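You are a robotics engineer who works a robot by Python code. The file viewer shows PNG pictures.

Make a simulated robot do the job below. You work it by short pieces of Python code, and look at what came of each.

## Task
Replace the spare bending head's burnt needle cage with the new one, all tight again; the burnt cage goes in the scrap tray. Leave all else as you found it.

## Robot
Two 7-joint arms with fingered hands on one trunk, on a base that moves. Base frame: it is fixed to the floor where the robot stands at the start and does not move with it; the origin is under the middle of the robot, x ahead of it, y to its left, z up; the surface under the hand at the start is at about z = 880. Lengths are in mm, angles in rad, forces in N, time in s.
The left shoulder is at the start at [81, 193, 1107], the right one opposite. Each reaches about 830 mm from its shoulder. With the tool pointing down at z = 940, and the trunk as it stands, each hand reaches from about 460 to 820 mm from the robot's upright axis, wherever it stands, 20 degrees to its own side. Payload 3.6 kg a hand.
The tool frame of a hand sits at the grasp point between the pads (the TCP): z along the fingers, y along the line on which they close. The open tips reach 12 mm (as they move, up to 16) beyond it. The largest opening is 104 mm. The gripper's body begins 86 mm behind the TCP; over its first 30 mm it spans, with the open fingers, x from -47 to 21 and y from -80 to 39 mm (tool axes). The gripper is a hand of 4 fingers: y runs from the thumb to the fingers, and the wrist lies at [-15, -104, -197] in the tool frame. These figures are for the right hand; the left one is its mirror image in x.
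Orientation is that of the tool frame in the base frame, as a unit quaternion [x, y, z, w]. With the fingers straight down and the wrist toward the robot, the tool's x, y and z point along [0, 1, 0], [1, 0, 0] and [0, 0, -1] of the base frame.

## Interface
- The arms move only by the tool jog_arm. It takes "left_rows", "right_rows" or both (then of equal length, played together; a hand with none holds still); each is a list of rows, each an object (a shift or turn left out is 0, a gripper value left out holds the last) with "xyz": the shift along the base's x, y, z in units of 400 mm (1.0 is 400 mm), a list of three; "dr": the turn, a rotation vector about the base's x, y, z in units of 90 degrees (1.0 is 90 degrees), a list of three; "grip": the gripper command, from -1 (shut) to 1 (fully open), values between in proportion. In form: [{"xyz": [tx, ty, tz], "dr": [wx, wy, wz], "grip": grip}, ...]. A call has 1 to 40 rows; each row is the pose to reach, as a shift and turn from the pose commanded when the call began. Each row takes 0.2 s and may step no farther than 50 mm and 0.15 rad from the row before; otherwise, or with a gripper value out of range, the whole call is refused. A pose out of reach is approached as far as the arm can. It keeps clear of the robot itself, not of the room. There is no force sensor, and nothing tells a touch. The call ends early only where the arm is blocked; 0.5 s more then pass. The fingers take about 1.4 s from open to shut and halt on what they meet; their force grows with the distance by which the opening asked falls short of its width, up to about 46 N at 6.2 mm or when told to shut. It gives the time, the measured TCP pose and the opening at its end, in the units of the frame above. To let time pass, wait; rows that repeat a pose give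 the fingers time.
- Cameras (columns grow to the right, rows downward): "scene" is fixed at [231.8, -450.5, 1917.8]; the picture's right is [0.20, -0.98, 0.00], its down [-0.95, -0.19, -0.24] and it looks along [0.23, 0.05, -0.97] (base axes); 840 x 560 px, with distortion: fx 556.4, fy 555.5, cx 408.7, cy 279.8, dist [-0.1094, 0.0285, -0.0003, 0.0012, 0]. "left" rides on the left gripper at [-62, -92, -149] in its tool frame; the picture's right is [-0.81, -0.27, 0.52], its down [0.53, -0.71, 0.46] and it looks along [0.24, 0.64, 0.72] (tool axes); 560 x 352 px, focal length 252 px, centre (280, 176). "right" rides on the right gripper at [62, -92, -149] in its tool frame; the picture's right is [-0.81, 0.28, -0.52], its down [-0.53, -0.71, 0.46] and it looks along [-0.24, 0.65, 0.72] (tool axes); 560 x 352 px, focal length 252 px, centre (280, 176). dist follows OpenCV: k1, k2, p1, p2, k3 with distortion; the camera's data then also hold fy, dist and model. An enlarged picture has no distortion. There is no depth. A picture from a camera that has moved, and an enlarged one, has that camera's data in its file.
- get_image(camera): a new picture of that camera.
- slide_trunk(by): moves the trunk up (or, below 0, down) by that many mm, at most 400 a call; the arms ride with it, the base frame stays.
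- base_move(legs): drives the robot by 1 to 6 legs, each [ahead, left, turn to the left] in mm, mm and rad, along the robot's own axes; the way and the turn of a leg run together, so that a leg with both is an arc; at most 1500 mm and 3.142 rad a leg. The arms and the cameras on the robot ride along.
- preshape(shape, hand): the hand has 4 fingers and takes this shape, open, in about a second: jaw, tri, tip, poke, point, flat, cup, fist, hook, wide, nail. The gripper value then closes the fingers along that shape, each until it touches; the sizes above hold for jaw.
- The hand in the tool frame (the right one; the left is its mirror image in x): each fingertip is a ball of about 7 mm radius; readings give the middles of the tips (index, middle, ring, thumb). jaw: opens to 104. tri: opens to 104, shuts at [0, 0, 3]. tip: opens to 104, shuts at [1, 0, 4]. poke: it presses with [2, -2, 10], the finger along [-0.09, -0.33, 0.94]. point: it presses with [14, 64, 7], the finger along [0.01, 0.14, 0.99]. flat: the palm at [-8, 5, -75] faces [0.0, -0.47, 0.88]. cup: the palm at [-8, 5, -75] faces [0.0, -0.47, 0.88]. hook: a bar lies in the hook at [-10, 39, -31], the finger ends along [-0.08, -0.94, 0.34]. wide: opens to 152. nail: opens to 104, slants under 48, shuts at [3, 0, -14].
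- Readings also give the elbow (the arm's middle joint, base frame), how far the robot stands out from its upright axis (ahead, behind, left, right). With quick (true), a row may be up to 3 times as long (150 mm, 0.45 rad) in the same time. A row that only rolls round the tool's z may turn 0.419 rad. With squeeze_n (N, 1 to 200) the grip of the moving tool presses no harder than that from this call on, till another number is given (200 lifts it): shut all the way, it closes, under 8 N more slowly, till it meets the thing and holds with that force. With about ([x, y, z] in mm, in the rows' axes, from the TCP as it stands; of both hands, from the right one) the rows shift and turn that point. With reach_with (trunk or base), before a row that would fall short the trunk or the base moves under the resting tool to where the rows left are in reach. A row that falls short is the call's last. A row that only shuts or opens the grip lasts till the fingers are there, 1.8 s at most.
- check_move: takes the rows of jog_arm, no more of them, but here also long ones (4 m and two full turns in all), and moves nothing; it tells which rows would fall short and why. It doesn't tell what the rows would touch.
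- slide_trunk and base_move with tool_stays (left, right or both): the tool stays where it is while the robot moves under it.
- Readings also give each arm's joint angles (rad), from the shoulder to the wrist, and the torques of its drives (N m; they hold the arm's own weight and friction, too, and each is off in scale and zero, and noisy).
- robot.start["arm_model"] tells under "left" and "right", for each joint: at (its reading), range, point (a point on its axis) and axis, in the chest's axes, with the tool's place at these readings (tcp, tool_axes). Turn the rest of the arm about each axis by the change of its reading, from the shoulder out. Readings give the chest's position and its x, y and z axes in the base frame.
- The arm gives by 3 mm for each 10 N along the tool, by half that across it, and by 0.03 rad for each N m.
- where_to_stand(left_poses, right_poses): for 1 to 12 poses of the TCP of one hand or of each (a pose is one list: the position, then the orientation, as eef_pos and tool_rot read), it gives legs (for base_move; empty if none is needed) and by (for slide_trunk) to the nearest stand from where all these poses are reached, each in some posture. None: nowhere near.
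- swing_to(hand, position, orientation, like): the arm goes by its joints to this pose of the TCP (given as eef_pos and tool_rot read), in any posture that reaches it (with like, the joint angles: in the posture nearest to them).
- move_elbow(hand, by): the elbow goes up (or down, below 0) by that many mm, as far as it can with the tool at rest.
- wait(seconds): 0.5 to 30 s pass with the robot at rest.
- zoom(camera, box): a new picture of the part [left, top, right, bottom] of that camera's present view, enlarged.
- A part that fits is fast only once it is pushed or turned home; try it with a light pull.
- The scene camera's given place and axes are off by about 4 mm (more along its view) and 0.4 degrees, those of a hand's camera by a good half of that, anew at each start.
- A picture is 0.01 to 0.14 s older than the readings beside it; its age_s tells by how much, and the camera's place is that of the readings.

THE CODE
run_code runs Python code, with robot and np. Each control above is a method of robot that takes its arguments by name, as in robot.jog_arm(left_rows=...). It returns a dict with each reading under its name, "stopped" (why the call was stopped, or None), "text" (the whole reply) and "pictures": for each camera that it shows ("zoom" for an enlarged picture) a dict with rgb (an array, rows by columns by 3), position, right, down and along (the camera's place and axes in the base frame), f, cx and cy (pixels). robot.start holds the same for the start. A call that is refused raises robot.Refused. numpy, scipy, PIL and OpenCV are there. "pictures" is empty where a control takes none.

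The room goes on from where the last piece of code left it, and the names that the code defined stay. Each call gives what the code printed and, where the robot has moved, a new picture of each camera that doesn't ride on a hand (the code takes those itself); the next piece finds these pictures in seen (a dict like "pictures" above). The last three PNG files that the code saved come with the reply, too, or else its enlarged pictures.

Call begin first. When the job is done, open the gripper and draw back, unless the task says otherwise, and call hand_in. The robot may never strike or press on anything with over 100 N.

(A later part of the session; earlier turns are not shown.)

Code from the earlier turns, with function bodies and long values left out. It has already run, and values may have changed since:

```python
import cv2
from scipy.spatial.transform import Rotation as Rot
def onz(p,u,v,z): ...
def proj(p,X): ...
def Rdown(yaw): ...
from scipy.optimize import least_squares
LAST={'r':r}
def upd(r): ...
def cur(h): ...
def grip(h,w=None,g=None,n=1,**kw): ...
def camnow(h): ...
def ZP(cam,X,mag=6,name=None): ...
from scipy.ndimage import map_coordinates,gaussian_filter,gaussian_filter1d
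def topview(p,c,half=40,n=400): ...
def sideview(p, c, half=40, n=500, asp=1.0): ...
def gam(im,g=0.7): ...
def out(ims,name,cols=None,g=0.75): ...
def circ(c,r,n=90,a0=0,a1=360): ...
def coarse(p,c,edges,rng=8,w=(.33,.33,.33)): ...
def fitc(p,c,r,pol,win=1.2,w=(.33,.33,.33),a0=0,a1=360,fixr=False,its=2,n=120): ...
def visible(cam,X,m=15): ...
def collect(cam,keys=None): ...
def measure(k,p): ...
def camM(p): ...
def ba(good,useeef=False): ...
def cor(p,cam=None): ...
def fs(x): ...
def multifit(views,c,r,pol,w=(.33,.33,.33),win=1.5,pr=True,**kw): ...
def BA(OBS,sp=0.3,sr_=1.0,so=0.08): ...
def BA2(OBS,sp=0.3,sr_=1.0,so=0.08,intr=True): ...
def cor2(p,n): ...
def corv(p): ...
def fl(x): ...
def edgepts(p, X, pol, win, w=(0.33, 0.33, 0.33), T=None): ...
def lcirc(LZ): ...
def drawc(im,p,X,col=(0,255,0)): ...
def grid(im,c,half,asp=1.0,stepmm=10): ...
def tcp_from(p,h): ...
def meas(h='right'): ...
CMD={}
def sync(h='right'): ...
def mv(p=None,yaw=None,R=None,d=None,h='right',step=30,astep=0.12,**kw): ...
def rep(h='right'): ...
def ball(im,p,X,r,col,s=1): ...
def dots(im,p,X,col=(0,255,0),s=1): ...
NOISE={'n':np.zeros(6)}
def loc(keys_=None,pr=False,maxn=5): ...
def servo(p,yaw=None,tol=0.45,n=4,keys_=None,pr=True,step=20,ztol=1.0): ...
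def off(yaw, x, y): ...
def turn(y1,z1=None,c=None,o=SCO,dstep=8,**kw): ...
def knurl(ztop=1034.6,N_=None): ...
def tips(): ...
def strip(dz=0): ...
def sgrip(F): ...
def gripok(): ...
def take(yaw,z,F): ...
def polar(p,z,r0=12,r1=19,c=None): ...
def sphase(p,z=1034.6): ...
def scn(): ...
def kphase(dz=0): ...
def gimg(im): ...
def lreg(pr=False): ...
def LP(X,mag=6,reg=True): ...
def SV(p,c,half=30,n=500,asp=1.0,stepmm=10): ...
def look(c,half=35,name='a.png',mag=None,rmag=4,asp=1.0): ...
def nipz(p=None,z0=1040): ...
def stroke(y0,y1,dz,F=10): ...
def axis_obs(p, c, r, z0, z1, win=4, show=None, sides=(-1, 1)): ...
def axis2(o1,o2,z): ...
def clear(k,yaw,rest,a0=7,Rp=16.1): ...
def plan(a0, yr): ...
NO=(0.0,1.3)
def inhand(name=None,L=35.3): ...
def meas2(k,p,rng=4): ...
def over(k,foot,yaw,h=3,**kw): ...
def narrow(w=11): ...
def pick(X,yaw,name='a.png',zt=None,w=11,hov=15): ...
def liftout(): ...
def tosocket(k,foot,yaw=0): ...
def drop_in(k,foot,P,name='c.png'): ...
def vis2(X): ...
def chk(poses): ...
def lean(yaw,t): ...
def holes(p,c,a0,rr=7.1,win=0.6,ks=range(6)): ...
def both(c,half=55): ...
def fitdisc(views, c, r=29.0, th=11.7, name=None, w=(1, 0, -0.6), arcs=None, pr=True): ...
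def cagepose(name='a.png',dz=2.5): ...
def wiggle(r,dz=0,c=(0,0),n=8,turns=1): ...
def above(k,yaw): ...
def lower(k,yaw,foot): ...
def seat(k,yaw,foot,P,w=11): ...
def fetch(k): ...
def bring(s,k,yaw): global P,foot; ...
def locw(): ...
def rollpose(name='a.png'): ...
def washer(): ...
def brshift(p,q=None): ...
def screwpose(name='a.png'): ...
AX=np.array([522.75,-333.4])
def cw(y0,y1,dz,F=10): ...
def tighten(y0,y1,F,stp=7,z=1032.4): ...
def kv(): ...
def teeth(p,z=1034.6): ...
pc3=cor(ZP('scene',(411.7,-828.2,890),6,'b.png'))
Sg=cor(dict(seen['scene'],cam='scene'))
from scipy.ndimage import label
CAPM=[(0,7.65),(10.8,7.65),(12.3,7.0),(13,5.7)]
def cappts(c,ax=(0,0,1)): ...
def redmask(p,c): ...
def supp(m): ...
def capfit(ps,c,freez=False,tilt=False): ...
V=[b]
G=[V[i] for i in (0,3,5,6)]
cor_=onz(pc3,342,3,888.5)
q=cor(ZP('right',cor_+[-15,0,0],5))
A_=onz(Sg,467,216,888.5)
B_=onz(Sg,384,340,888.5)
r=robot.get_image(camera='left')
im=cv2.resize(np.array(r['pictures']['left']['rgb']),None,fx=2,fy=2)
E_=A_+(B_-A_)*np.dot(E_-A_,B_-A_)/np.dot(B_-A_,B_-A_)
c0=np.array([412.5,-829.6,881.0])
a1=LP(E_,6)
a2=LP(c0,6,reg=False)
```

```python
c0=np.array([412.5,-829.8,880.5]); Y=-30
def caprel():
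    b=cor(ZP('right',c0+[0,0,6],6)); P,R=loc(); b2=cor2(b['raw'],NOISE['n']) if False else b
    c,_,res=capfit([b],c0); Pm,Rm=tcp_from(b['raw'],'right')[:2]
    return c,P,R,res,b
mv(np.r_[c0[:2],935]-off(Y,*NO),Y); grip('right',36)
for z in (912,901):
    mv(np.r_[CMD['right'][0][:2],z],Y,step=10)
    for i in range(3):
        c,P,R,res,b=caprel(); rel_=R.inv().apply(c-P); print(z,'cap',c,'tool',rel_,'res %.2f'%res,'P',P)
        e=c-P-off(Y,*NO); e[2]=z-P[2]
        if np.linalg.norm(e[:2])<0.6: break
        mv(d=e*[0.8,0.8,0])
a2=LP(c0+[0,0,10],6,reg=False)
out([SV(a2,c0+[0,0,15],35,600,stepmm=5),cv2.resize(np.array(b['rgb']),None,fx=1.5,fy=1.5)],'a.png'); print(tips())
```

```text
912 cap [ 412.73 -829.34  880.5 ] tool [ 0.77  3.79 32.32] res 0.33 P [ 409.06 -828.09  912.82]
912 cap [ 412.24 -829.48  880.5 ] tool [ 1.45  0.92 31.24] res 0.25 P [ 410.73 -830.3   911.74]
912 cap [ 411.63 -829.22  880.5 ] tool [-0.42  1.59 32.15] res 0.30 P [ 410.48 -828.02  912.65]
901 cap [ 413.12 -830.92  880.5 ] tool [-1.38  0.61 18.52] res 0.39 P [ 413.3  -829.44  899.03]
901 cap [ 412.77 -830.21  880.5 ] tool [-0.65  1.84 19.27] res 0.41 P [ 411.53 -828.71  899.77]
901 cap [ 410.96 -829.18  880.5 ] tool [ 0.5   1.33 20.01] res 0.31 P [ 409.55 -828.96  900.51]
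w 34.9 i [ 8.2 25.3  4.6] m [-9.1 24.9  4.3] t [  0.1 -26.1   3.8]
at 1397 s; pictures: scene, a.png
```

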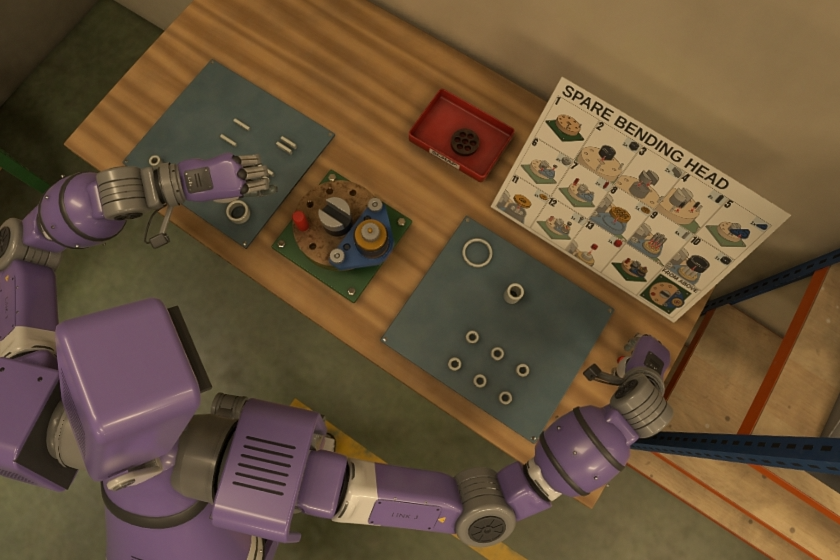

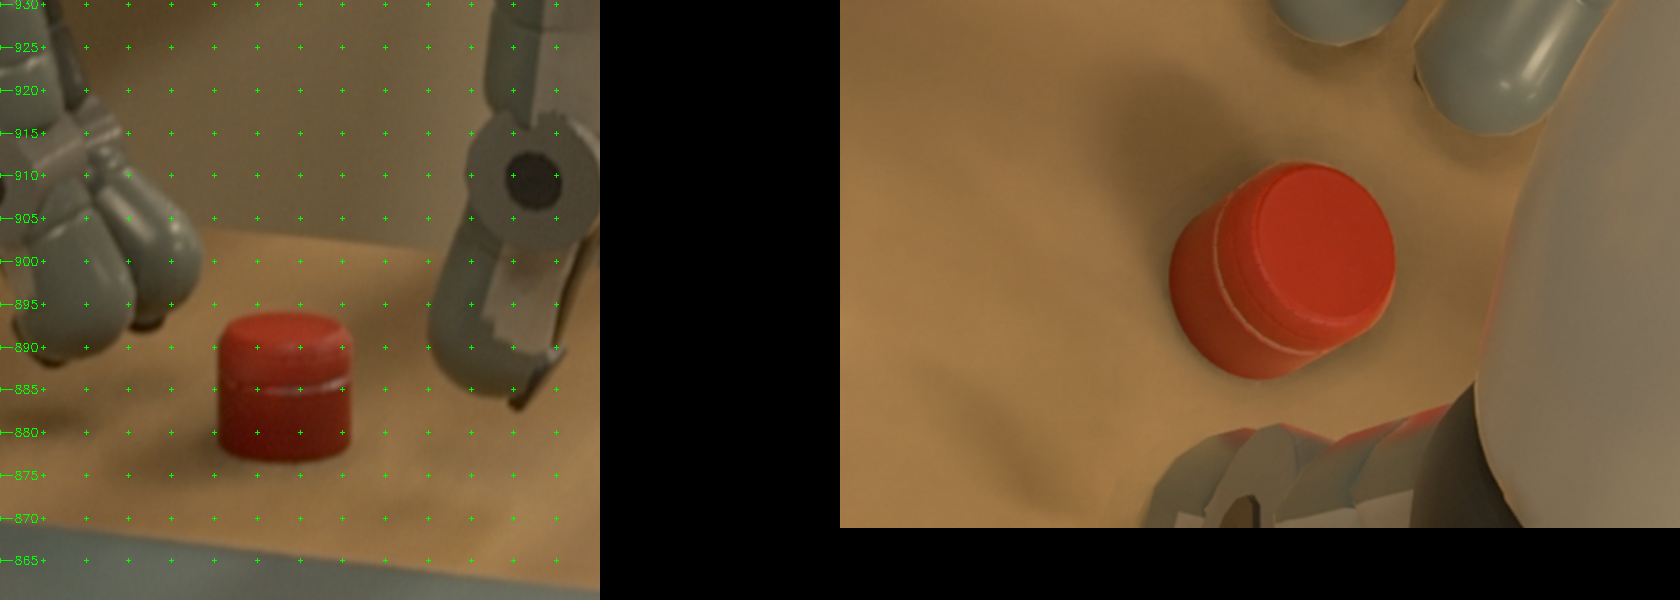

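```python
mv(d=[0,0,-6.6],step=4); grip('right',20,n=2)
c,P,R,res,b=caprel(); print('tool',R.inv().apply(c-P),'res %.2f'%res,'P',P,tips())
def capview(b=None):
    b=b or ZP('right',c0+[0,0,6],6); a2=LP(c0+[0,0,10],6,reg=False)
    out([SV(a2,c0+[0,0,10],26,528,stepmm=5),cv2.resize(np.array(b['rgb']),None,fx=1.5,fy=1.5)],'a.png')
capview(b)
```

```text
tool [-1.93  4.14 14.67] res 0.38 P [ 410.32 -830.57  895.16] w 18.6 i [ 8.9 16.6  4.1] m [-9.  16.8  3.3] t [ -0.2 -17.3   2.9]
at 1399 s; pictures: scene, a.png
```

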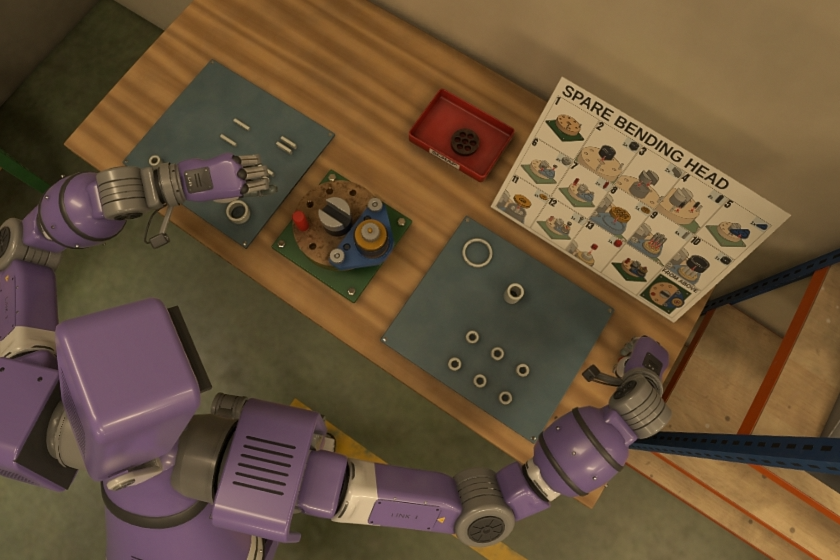

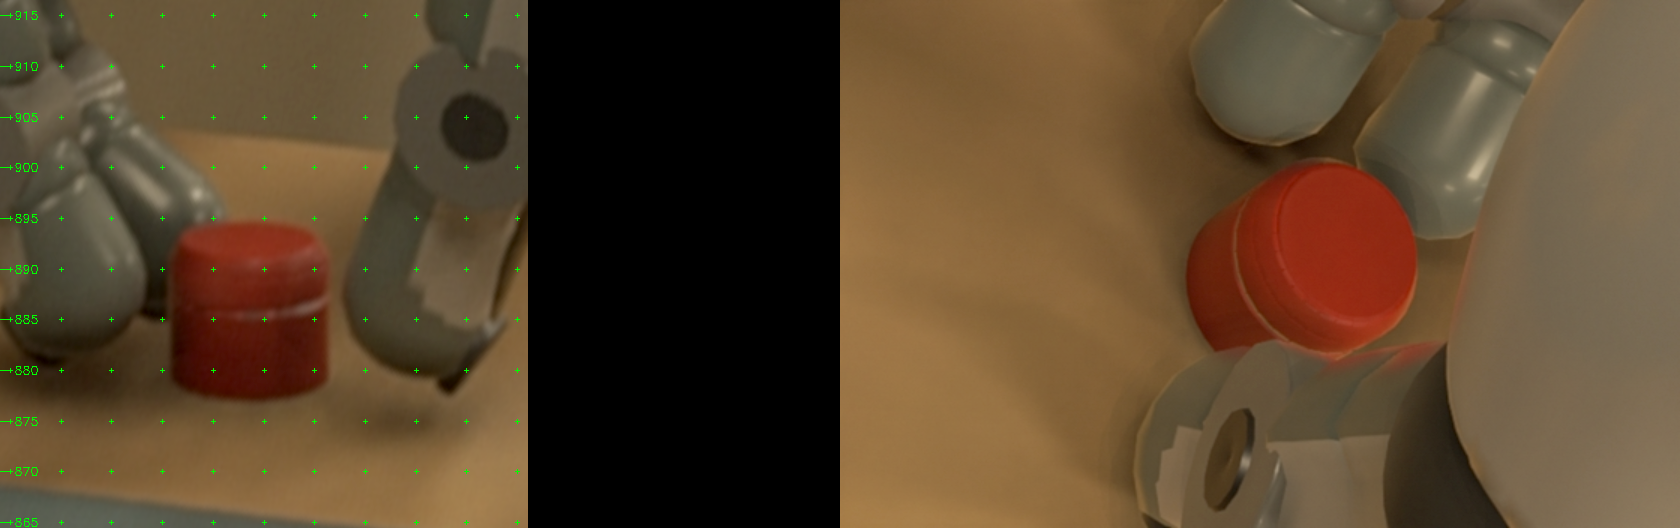

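```python
grip('right',13,n=2,squeeze_n=3); print(tips())
grip('right',6,n=3,squeeze_n=3); print(tips())
capview()
```

```text
w 17.1 i [ 9.2 13.6  2.3] m [-8.9 14.9  3.8] t [  0.8 -12.3   1.4]
w 17.0 i [ 9.2 13.6  2.3] m [-8.9 14.9  3.8] t [  0.8 -12.3   1.4]
at 1402 s; pictures: scene, a.png
```

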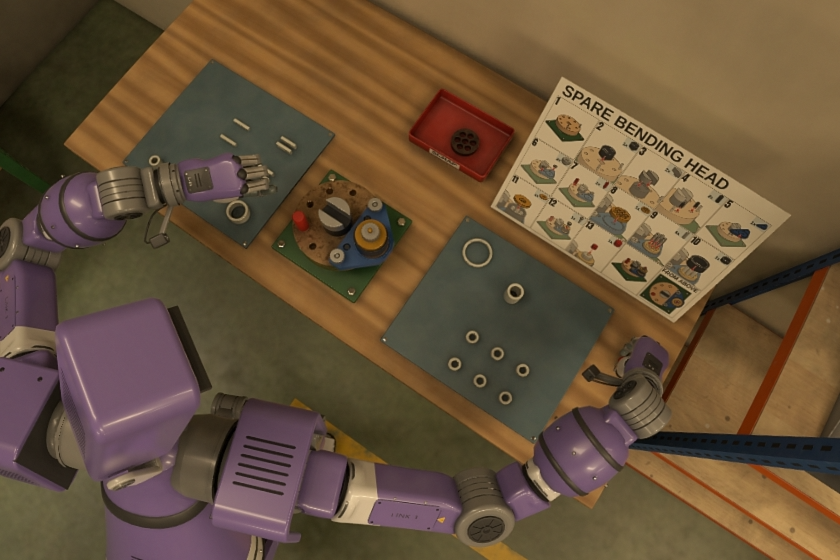

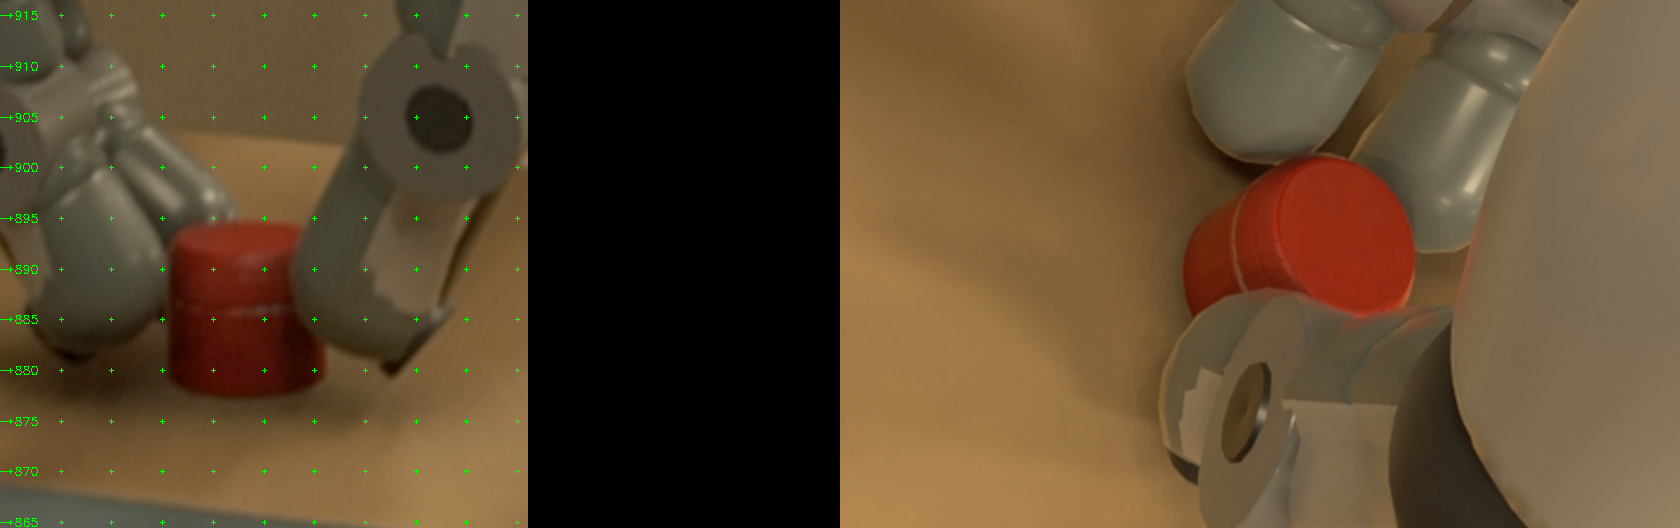

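```python
grip('right',21,n=3,squeeze_n=3); print(tips())
TX=Rot.from_rotvec([np.radians(-3),0,0])
mv(R=Rdown(Y)*TX,d=[0,0,-1.0]); rep(); capview()
```

```text
w 20.8 i [ 9.  17.1  2.9] m [-9.  17.6  4.3] t [ -0.1 -16.5   2.4]
t 1403.3 cmd [ 412.77 -829.8   893.4 ] cam-cmd [-2.22  2.05  1.13] eef-cmd [-1.47  0.1  -0.2 ] yaw -30.0 tilt [ 2.57 -1.29] w 21.9 idx [ 9.  17.1  2.9] th [  0.8 -18.1   2.6] q [ 0.35  1.15  0.89  1.22  1.05 -1.28 -0.19]
at 1403 s; pictures: scene, a.png
```

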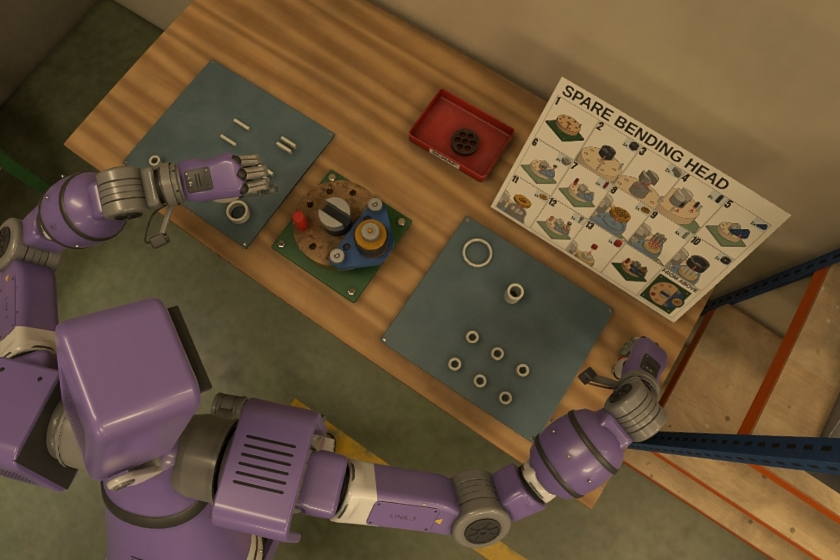

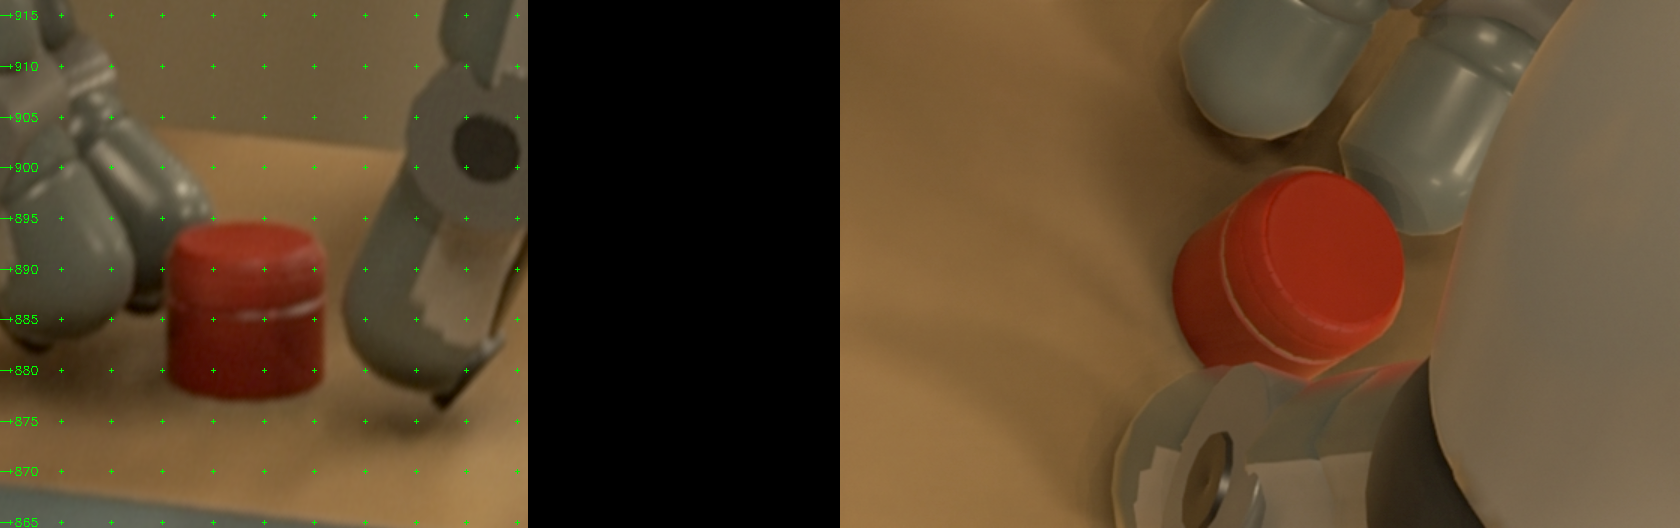

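```python
grip('right',16,n=3,squeeze_n=3); print(tips())
mv(d=[0,0,-0.7]); print(tips())
grip('right',9,n=4,squeeze_n=3); print(tips()); rep(); capview()
```

```text
w 18.1 i [ 8.8 15.6  2.7] m [-8.9 15.2  3.5] t [  0.5 -14.9   3. ]
w 18.3 i [ 9.3 14.9  3.4] m [-8.9 15.2  3.5] t [ -0.2 -15.7   2.9]
w 12.8 i [ 9.1 12.4  3.2] m [-8.5 12.9  4.1] t [  0.3 -13.    3.1]
t 1406.4 cmd [ 412.77 -829.8   892.7 ] cam-cmd [-1.99 -0.16  0.52] eef-cmd [-2.07  1.    0.7 ] yaw -30.0 tilt [ 2.54 -1.3 ] w 12.8 idx [ 9.1 12.4  3.2] th [  0.3 -13.    3.1] q [ 0.35  1.15  0.89  1.22  1.05 -1.28 -0.19]
at 1406 s; pictures: scene, a.png
```

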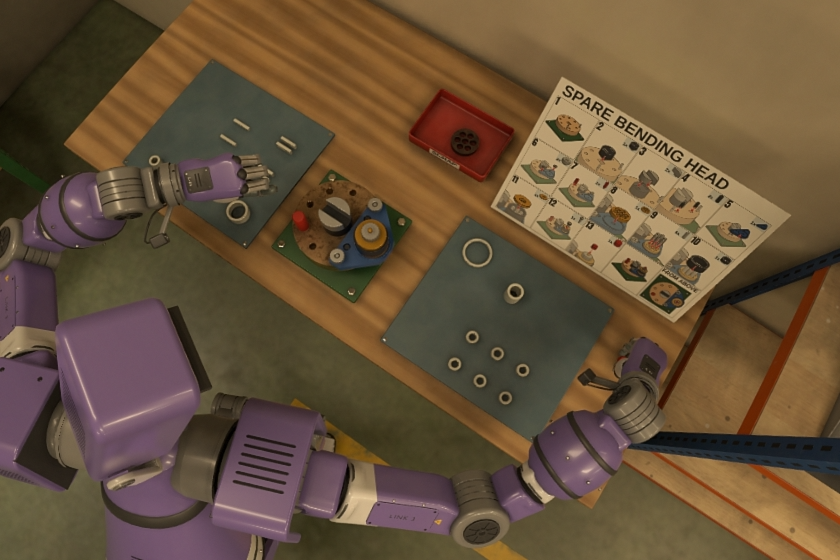

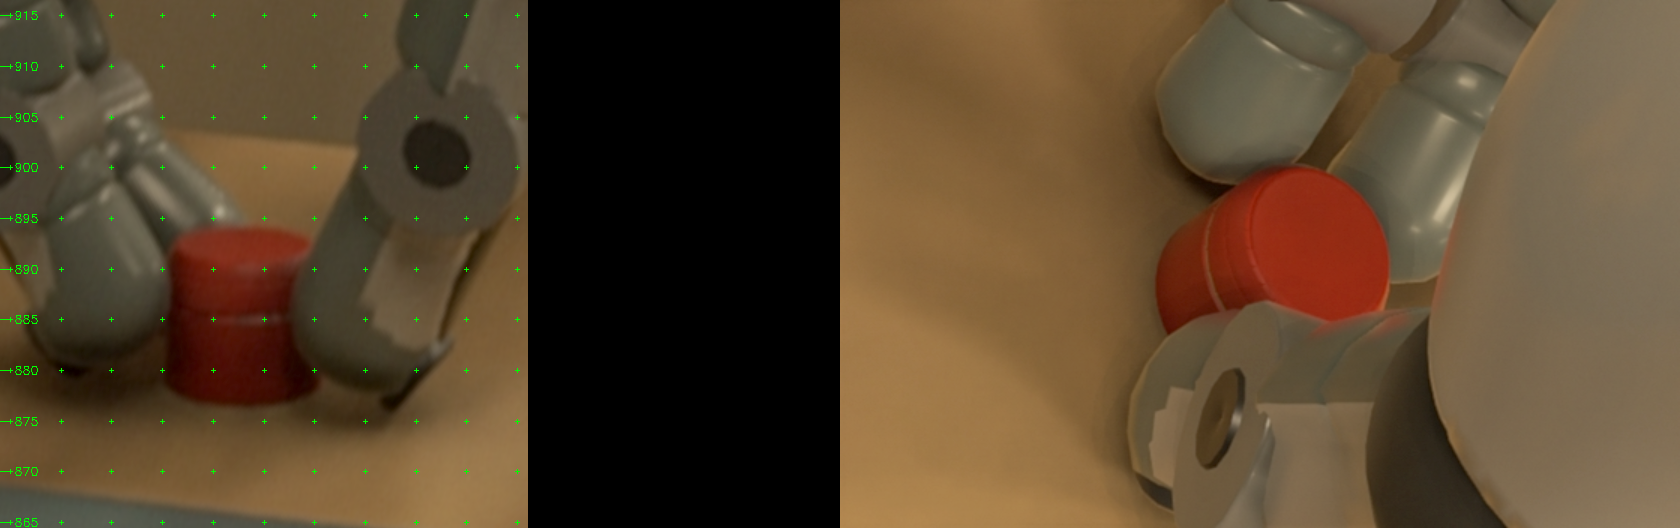

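```python
mv(d=[0,0,8],step=4); print(tips())
b1=ZP('right',c0+[0,0,14],6); upd(robot.wait(seconds=3)); print(tips()); b2=ZP('right',c0+[0,0,14],6)
a2=LP(c0+[0,0,15],6,reg=False)
out([SV(a2,c0+[0,0,15],26,352,stepmm=5),np.array(b1['rgb']),np.array(b2['rgb'])],'a.png')
```

```text
w 12.0 i [ 9.1 12.4  3.2] m [-9.2 12.1  4.3] t [  0.3 -12.9   2.7]
w 12.0 i [ 9.1 12.4  3.2] m [-9.2 12.1  4.3] t [  0.3 -12.9   2.7]
at 1410 s; pictures: scene, a.png
```

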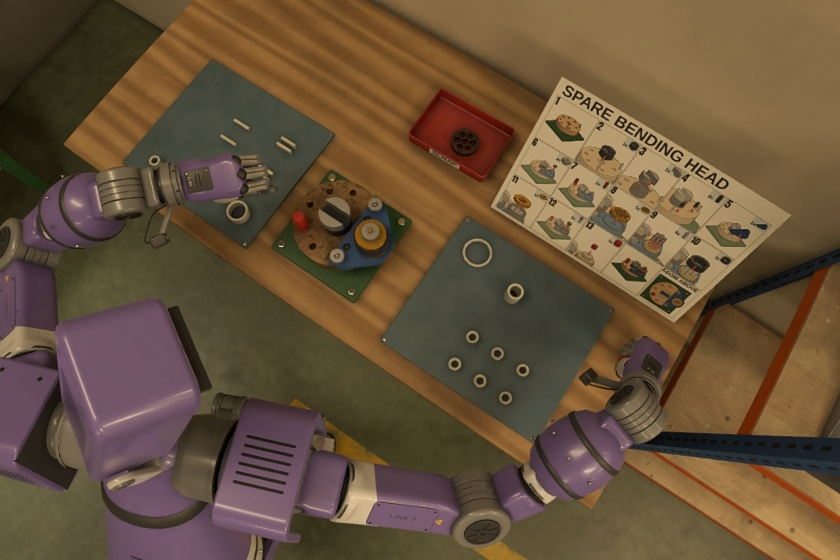

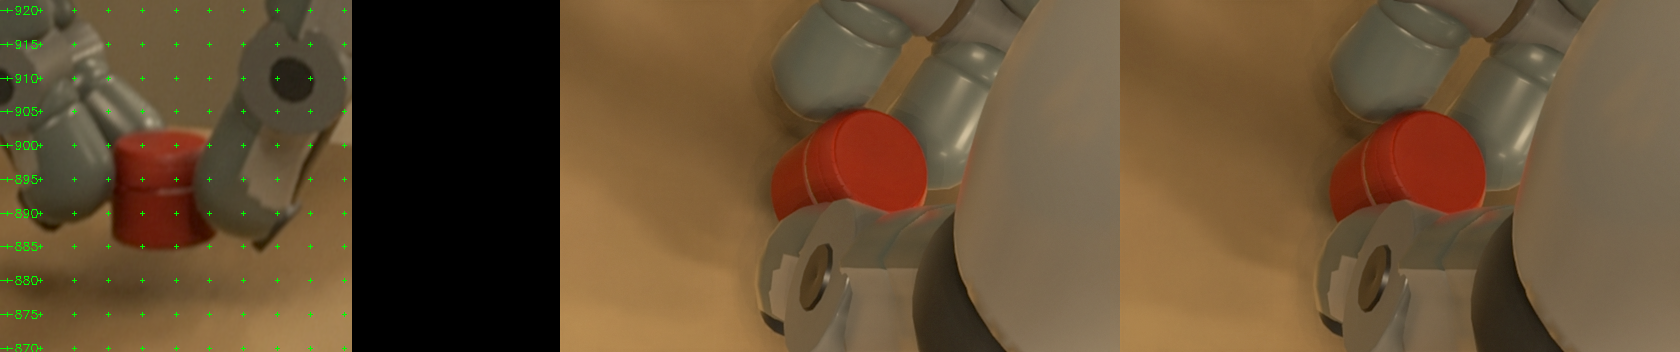

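```python
def capcam():
    P,R=cur('right'); return np.array(ZP('right',P+np.array([0,0,-6]),6)['rgb'])
ims=[capcam()]
mv(d=[0,0,60],step=10); ims.append(capcam()); print(tips())
mv((460,-640,1000),R=Rdown(-10)*TX,step=14,astep=0.04); ims.append(capcam()); print(tips())
if LAST['r']['right_width']>10.5:
    mv((500,-450,1075),R=Rdown(15)*TX,step=14,astep=0.04); ims.append(capcam()); print(tips())
if LAST['r']['right_width']>10.5:
    mv(np.r_[AX,1072]-off(15,*NO),step=14); ims.append(capcam()); print(tips())
out(ims,'b.png',3); loc(pr=True); look((*AX,1052),28)
```

```text
w 12.0 i [ 9.1 12.4  3.2] m [-9.2 12.1  4.3] t [  0.3 -12.9   2.7]
w 12.0 i [ 9.1 12.4  3.2] m [-9.2 12.1  4.3] t [  0.3 -12.9   2.7]
w 12.0 i [ 9.1 12.4  3.2] m [-9.2 12.1  4.3] t [  0.3 -12.9   2.7]
w 12.0 i [ 9.1 12.4  3.2] m [-9.2 12.1  4.3] t [  0.3 -12.9   2.7]
loc [ 520.18 -332.81 1072.25] -cmd [-1.32  0.93  0.25] yaw 14.97 [2.68 0.76] ['nutN', 'dowN'] res 0.04 | raw cam [-1.57  0.82 -0.84] eef [-0.58  0.51 -0.75]
at 1421 s; pictures: scene, b.png, a.png
```

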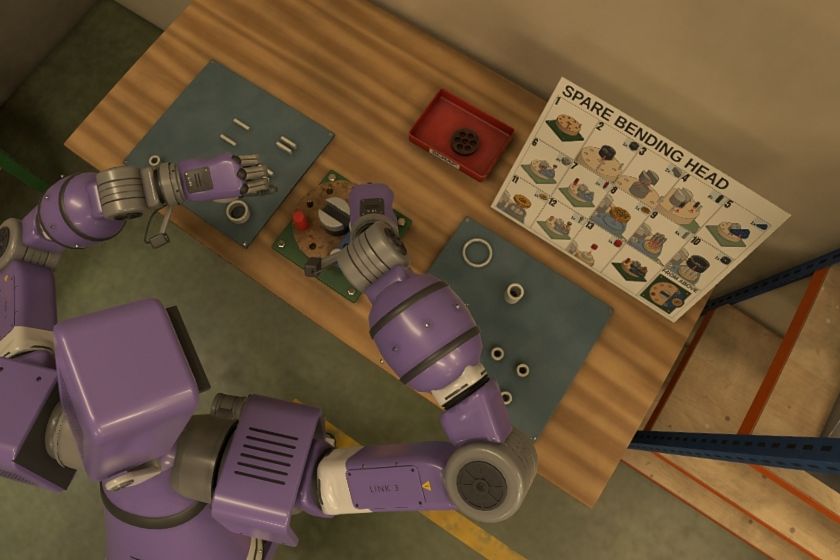

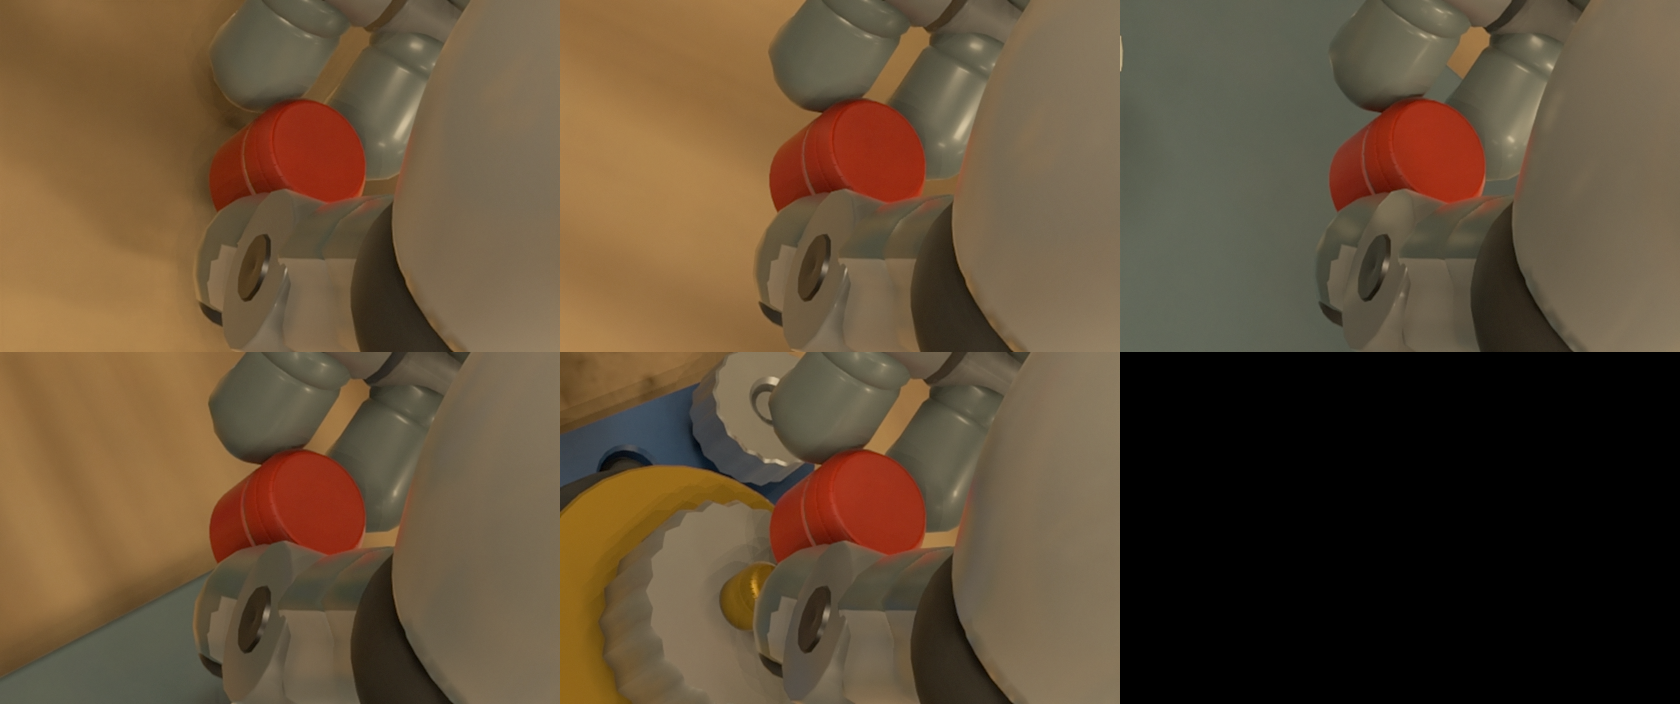

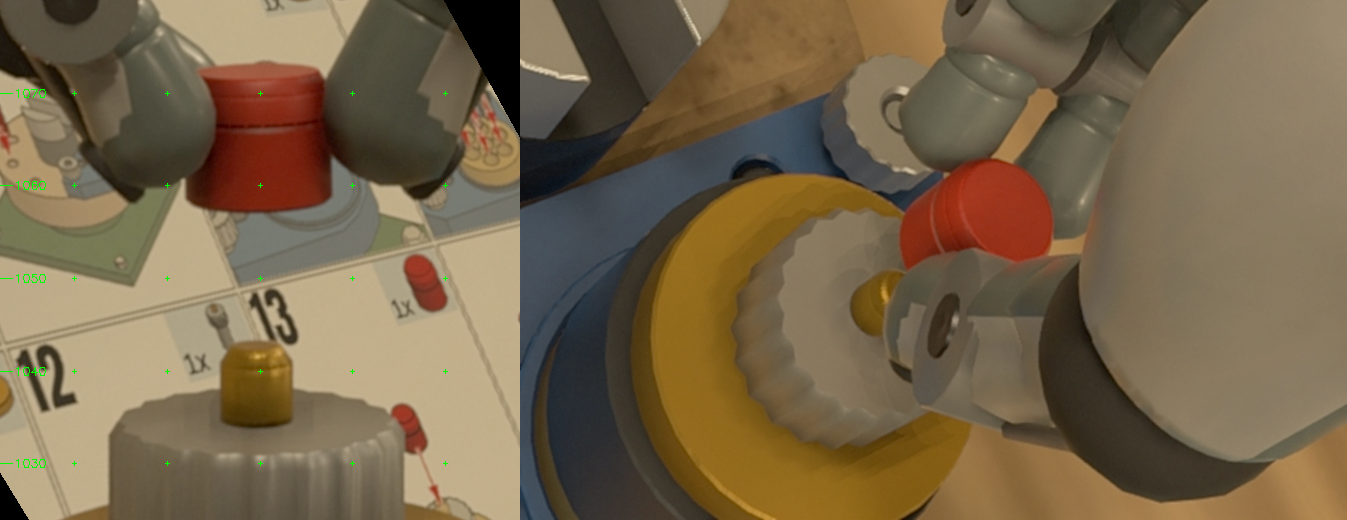

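```python
def bpts(m):
    cs,_=cv2.findContours(m.astype(np.uint8),cv2.RETR_EXTERNAL,cv2.CHAIN_APPROX_NONE); c=max(cs,key=len)[:,0,:].astype(float); return c[::2]+PXO
PXO=0.5
D2=np.stack([np.cos(np.radians(np.arange(0,360,3))),np.sin(np.radians(np.arange(0,360,3)))],1)
def hullfit(ps,Bs,c,model,ax=(0,0),fix=(),scales=(0.6,0.25,0.12)):
    x0=np.r_[c,ax]; free=[i for i in range(5) if i not in fix]
    def un(v): x=x0.copy(); x[free]=v; return x
    def f(v):
        x=un(v); X=model(x[:3],(x[3],x[4],1)); o=[]
        for p,B in zip(ps,Bs):
            s=(proj(p,X)@D2.T).max(0); d=((B@D2.T)-s).max(1)+0.5; o.append(d/p['f']*np.linalg.norm(p['position']-x[:3]))
        return np.concatenate(o)
    v=x0[free]
    for sc in scales: s=least_squares(f,v,loss='arctan',f_scale=sc,x_scale=np.array([1,1,1,.1,.1])[free]); v=s.x
    return un(v),float((np.abs(s.fun)<0.15).mean())
def cappose(name=None):
    P,R=loc(); c=P+R.apply([0,1.0,13.3]) if 'CAPT' not in globals() else P+R.apply(CAPT)
    a=LP(c+[0,0,-2]); b=cor2(ZP('right',c+[0,0,0],6),NOISE['n'])
    x,q=hullfit([a,b],[bpts(redmask(p,c)) for p in (a,b)],c,cappts)
    print('cap',x[:3],'tilt deg',np.degrees(x[3:]),'q %.2f'%q,'tool',R.inv().apply(x[:3]-P),'P',P)
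    if name:
        ims=[]
        for p in (a,b):
            im=np.array(p['rgb']).copy(); dots(im,p,cappts(x[:3],(x[3],x[4],1))[::3]); dots(im,p,nippts(np.r_[NIP,1034.5])[::4],(0,255,255)); ims.append(cv2.resize(im,None,fx=1.5,fy=1.5))
        out(ims,name)
    return x,P,R,a,b
def nippts(c,ax=(0,0,1)):
    a=np.radians(np.arange(0,360,4)); return np.concatenate([np.array(c)+np.c_[r*np.cos(a),r*np.sin(a),h+0*a] for h,r in [(0.3,3.85),(5.6,3.85),(7.3,3.2),(7.9,2.4)]])
NIP=np.array(AX,float)
x,P,R,a,b=cappose('a.png')
def goldmask(p):
    im=gaussian_filter(np.array(p['rgb']).astype(float),(1,1,0)); m=((im[...,0]-im[...,2])/(im[...,0]+10)>0.62)&(im[...,1]/(im[...,0]+3)>0.5)
    L,n=label(m); u,v=proj(p,np.r_[NIP,1036.5]+R.apply([2.0,-2.0,0]))[0]; return L==L[int(v),int(u)]
print(hullfit([a,b],[bpts(goldmask(p)) for p in (a,b)],np.r_[NIP,1034.5],nippts,fix=(3,4)),AX)
```

```text
cap [ 522.51 -332.03 1058.98] tilt deg [0.82 1.12] q 0.32 tool [ 0.14  1.81 13.38] P [ 520.17 -332.81 1072.26]
(array([ 523.11, -333.5 , 1034.61,    0.  ,    0.  ]), 0.6291390728476821) [ 522.75 -333.4 ]
at 1421 s; pictures: a.png
```

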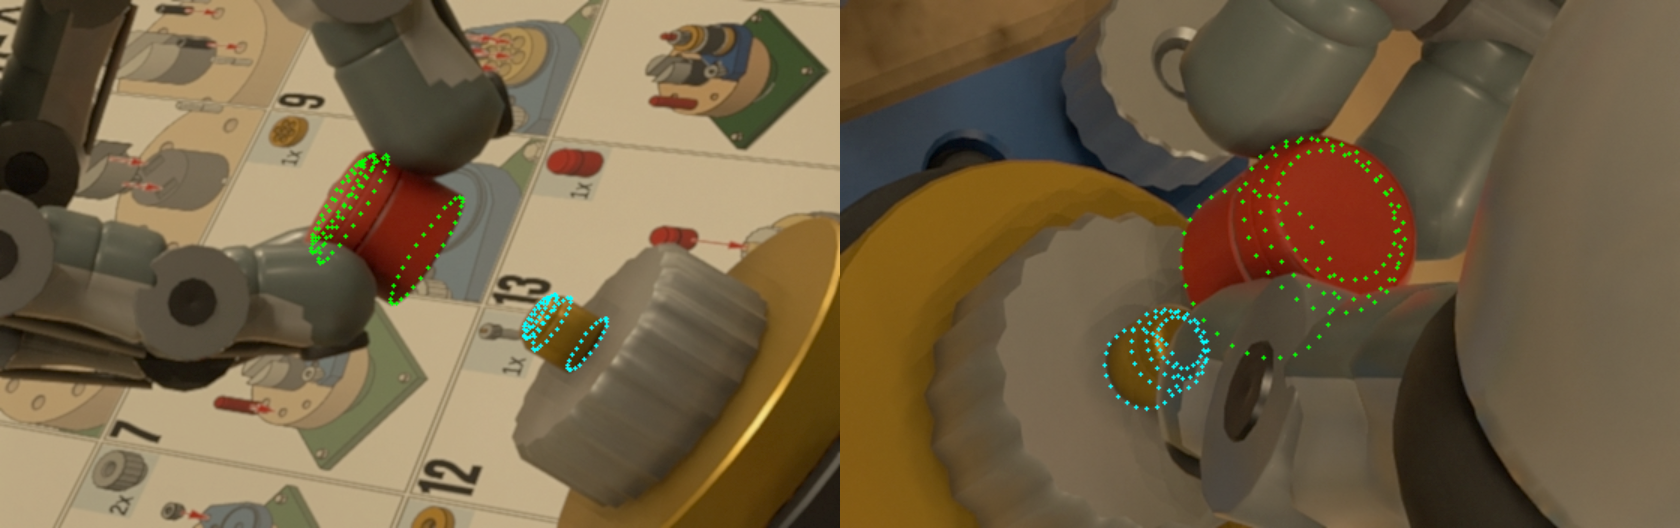

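```python
def bp2(p,c):
    # sub-pixel outline of the red cap: half level of redness
    im=gaussian_filter(np.array(p['rgb']).astype(float),(0.8,0.8,0)); return bpts(redmask(p,c))
cT=np.array([412.5,-829.8,880.5]); Gs=[V[0],V[3],V[5],V[6]]; Bs=[bpts(redmask(p,cT)) for p in Gs]
def prof(r,h,f): return [(0,r-0.3),(0.4,r)]+[(h-f+f*np.sin(t),r-f+f*np.cos(t)) for t in np.radians([0,22,45,68,90])]
def ff(v):
    global CAPM
    CAPM=prof(*v[:3]); o=[]
    for i,(p,B) in enumerate(zip(Gs,Bs)):
        X=cappts(np.r_[v[3+2*i:5+2*i],880.5]); s=(proj(p,X)@D2.T).max(0); o.append((((B@D2.T)-s).max(1)+0.5)/p['f']*np.linalg.norm(p['position']-cT))
    return np.concatenate(o)
s=least_squares(ff,np.r_[7.8,13.5,2,np.tile(cT[:2],4)],loss='cauchy',f_scale=0.15); print(s.x,np.median(np.abs(s.fun))); CAPM=prof(*s.x[:3])
x,P,R,a,b=cappose('a.png')
out([SV(a,x[:3]+[0,0,6],12,700,stepmm=2)],'b.png')
```

```text
[   7.91   13.49    1.79  412.26 -829.86  414.65 -830.15  412.19 -828.76  412.21 -828.74] 0.049075907378887826
cap [ 522.8  -332.25 1058.53] tilt deg [ 2.53 -1.23] q 0.41 tool [-0.15  2.01 13.84] P [ 520.17 -332.81 1072.25]
at 1421 s; pictures: a.png, b.png
```

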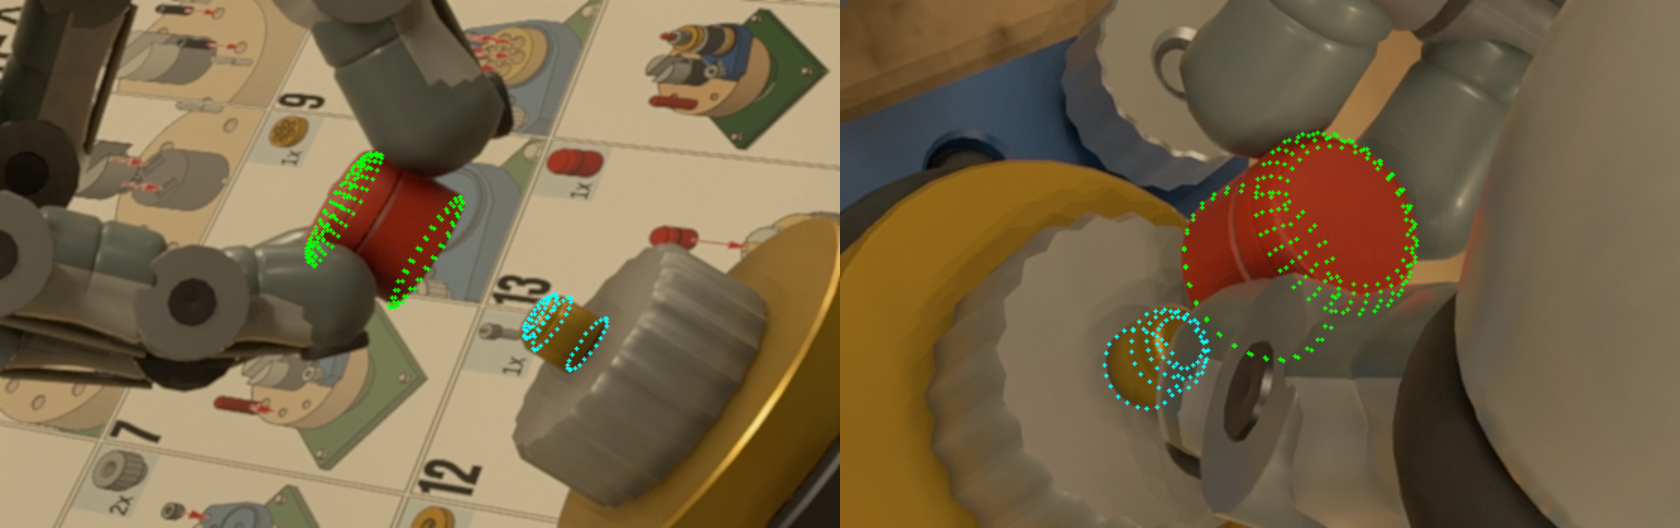

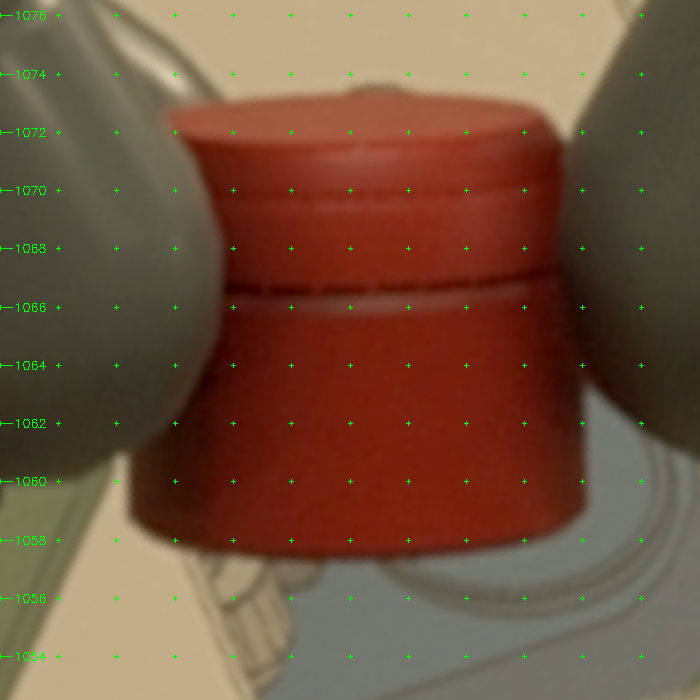

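```python
NIP=np.array([523.1,-333.5]); CO=np.array([2.4,0.6,-13.65])
def capto(zb,**kw): return servo(np.r_[NIP,zb]-CO,None,step=6,**kw)
P,R=capto(1044.3,tol=0.4,n=6)
CAPT=R.inv().apply(CO)
x,P,R,a,b=cappose('b.png'); print(tips())
out([SV(a,(*NIP,1046),16,700,stepmm=2)],'a.png')
```

```text
servo [ 520.7  -334.1  1057.95] err [ 0.2   0.76 -1.02] its 6 yaw 15.0 [2.66 0.95] ['nutN', 'dowN'] res 0.10
cap [ 522.49 -332.67 1044.12] tilt deg [5.08 0.15] q 0.36 tool [ 0.18  1.07 12.88] P [ 520.9  -333.34 1056.93]
w 12.0 i [ 9.1 12.4  3.2] m [-9.2 12.1  4.3] t [  0.3 -12.9   2.7]
at 1425 s; pictures: scene, b.png, a.png
```

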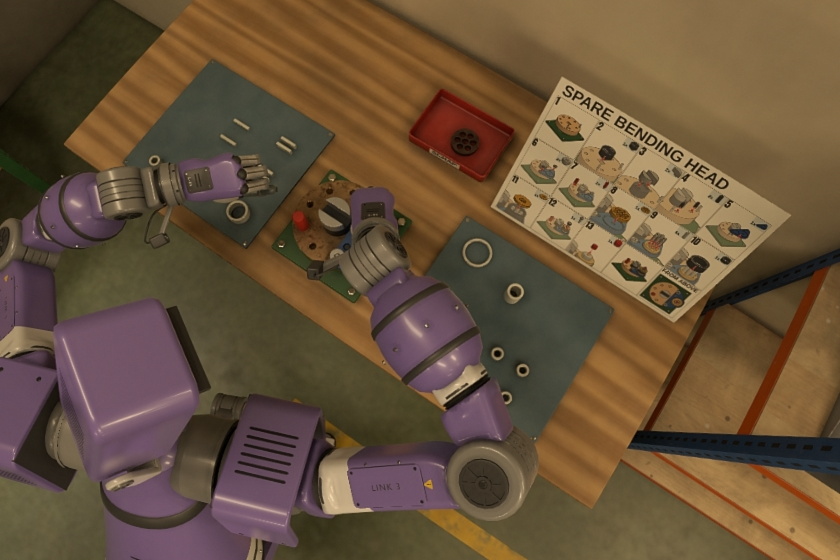

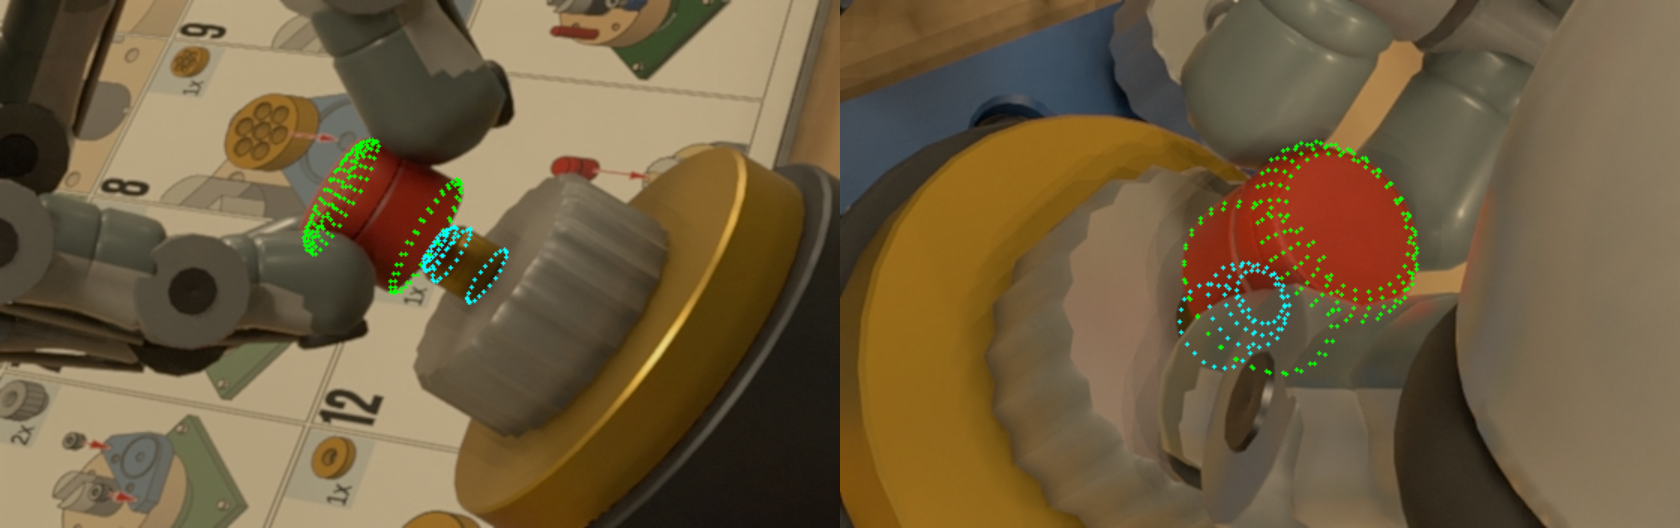

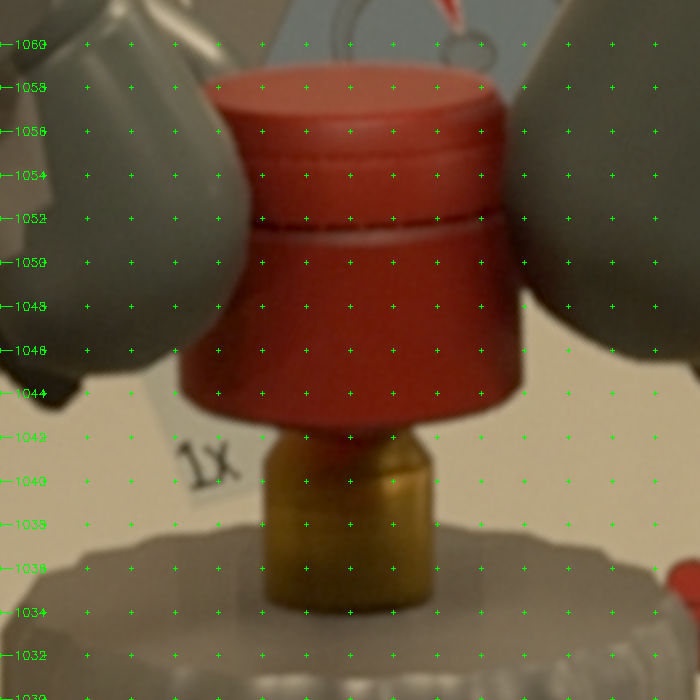

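```python
ims=[]
def capz(a):
    im=sideview(a,(*NIP,1046),16,321).astype(float); m=(im[...,1]/(im[...,0]+3)<0.5)&(im[...,0]>40)
    col=m[:,150:171].mean(1)>0.5; r_=np.nonzero(col)[0]; run=max(np.split(r_,np.nonzero(np.diff(r_)>12)[0]+1),key=len)
    return round(1062-run[0]*0.1,1),round(1062-run[-1]*0.1,1)
def capstep(d):
    mv(d=d,step=1.5); P,R=loc(); a=LP((*NIP,1044)); print('P+CO-NIP',P+CO-np.r_[NIP,0],'cmdz %.1f'%CMD['right'][0][2],capz(a),tips()); ims.append(SV(a,(*NIP,1044),18,420,stepmm=5)); return P
P=capstep([0,-0.5,-2.5])
e=NIP-(P+CO)[:2]
P=capstep([*(0.6*e),-2.0])
out(ims,'a.png')
```

```text
P+CO-NIP [   0.1    -0.42 1041.84] cmdz 1055.5 (np.float64(1057.0), np.float64(1037.5)) w 12.0 i [ 9.1 12.4  3.2] m [-9.2 12.1  4.3] t [  0.3 -12.9   2.7]
P+CO-NIP [   0.32    0.98 1038.14] cmdz 1053.5 (np.float64(1054.5), np.float64(1037.5)) w 12.0 i [ 9.1 12.4  3.2] m [-9.2 12.1  4.3] t [  0.3 -12.9   2.7]
at 1426 s; pictures: scene, a.png
```

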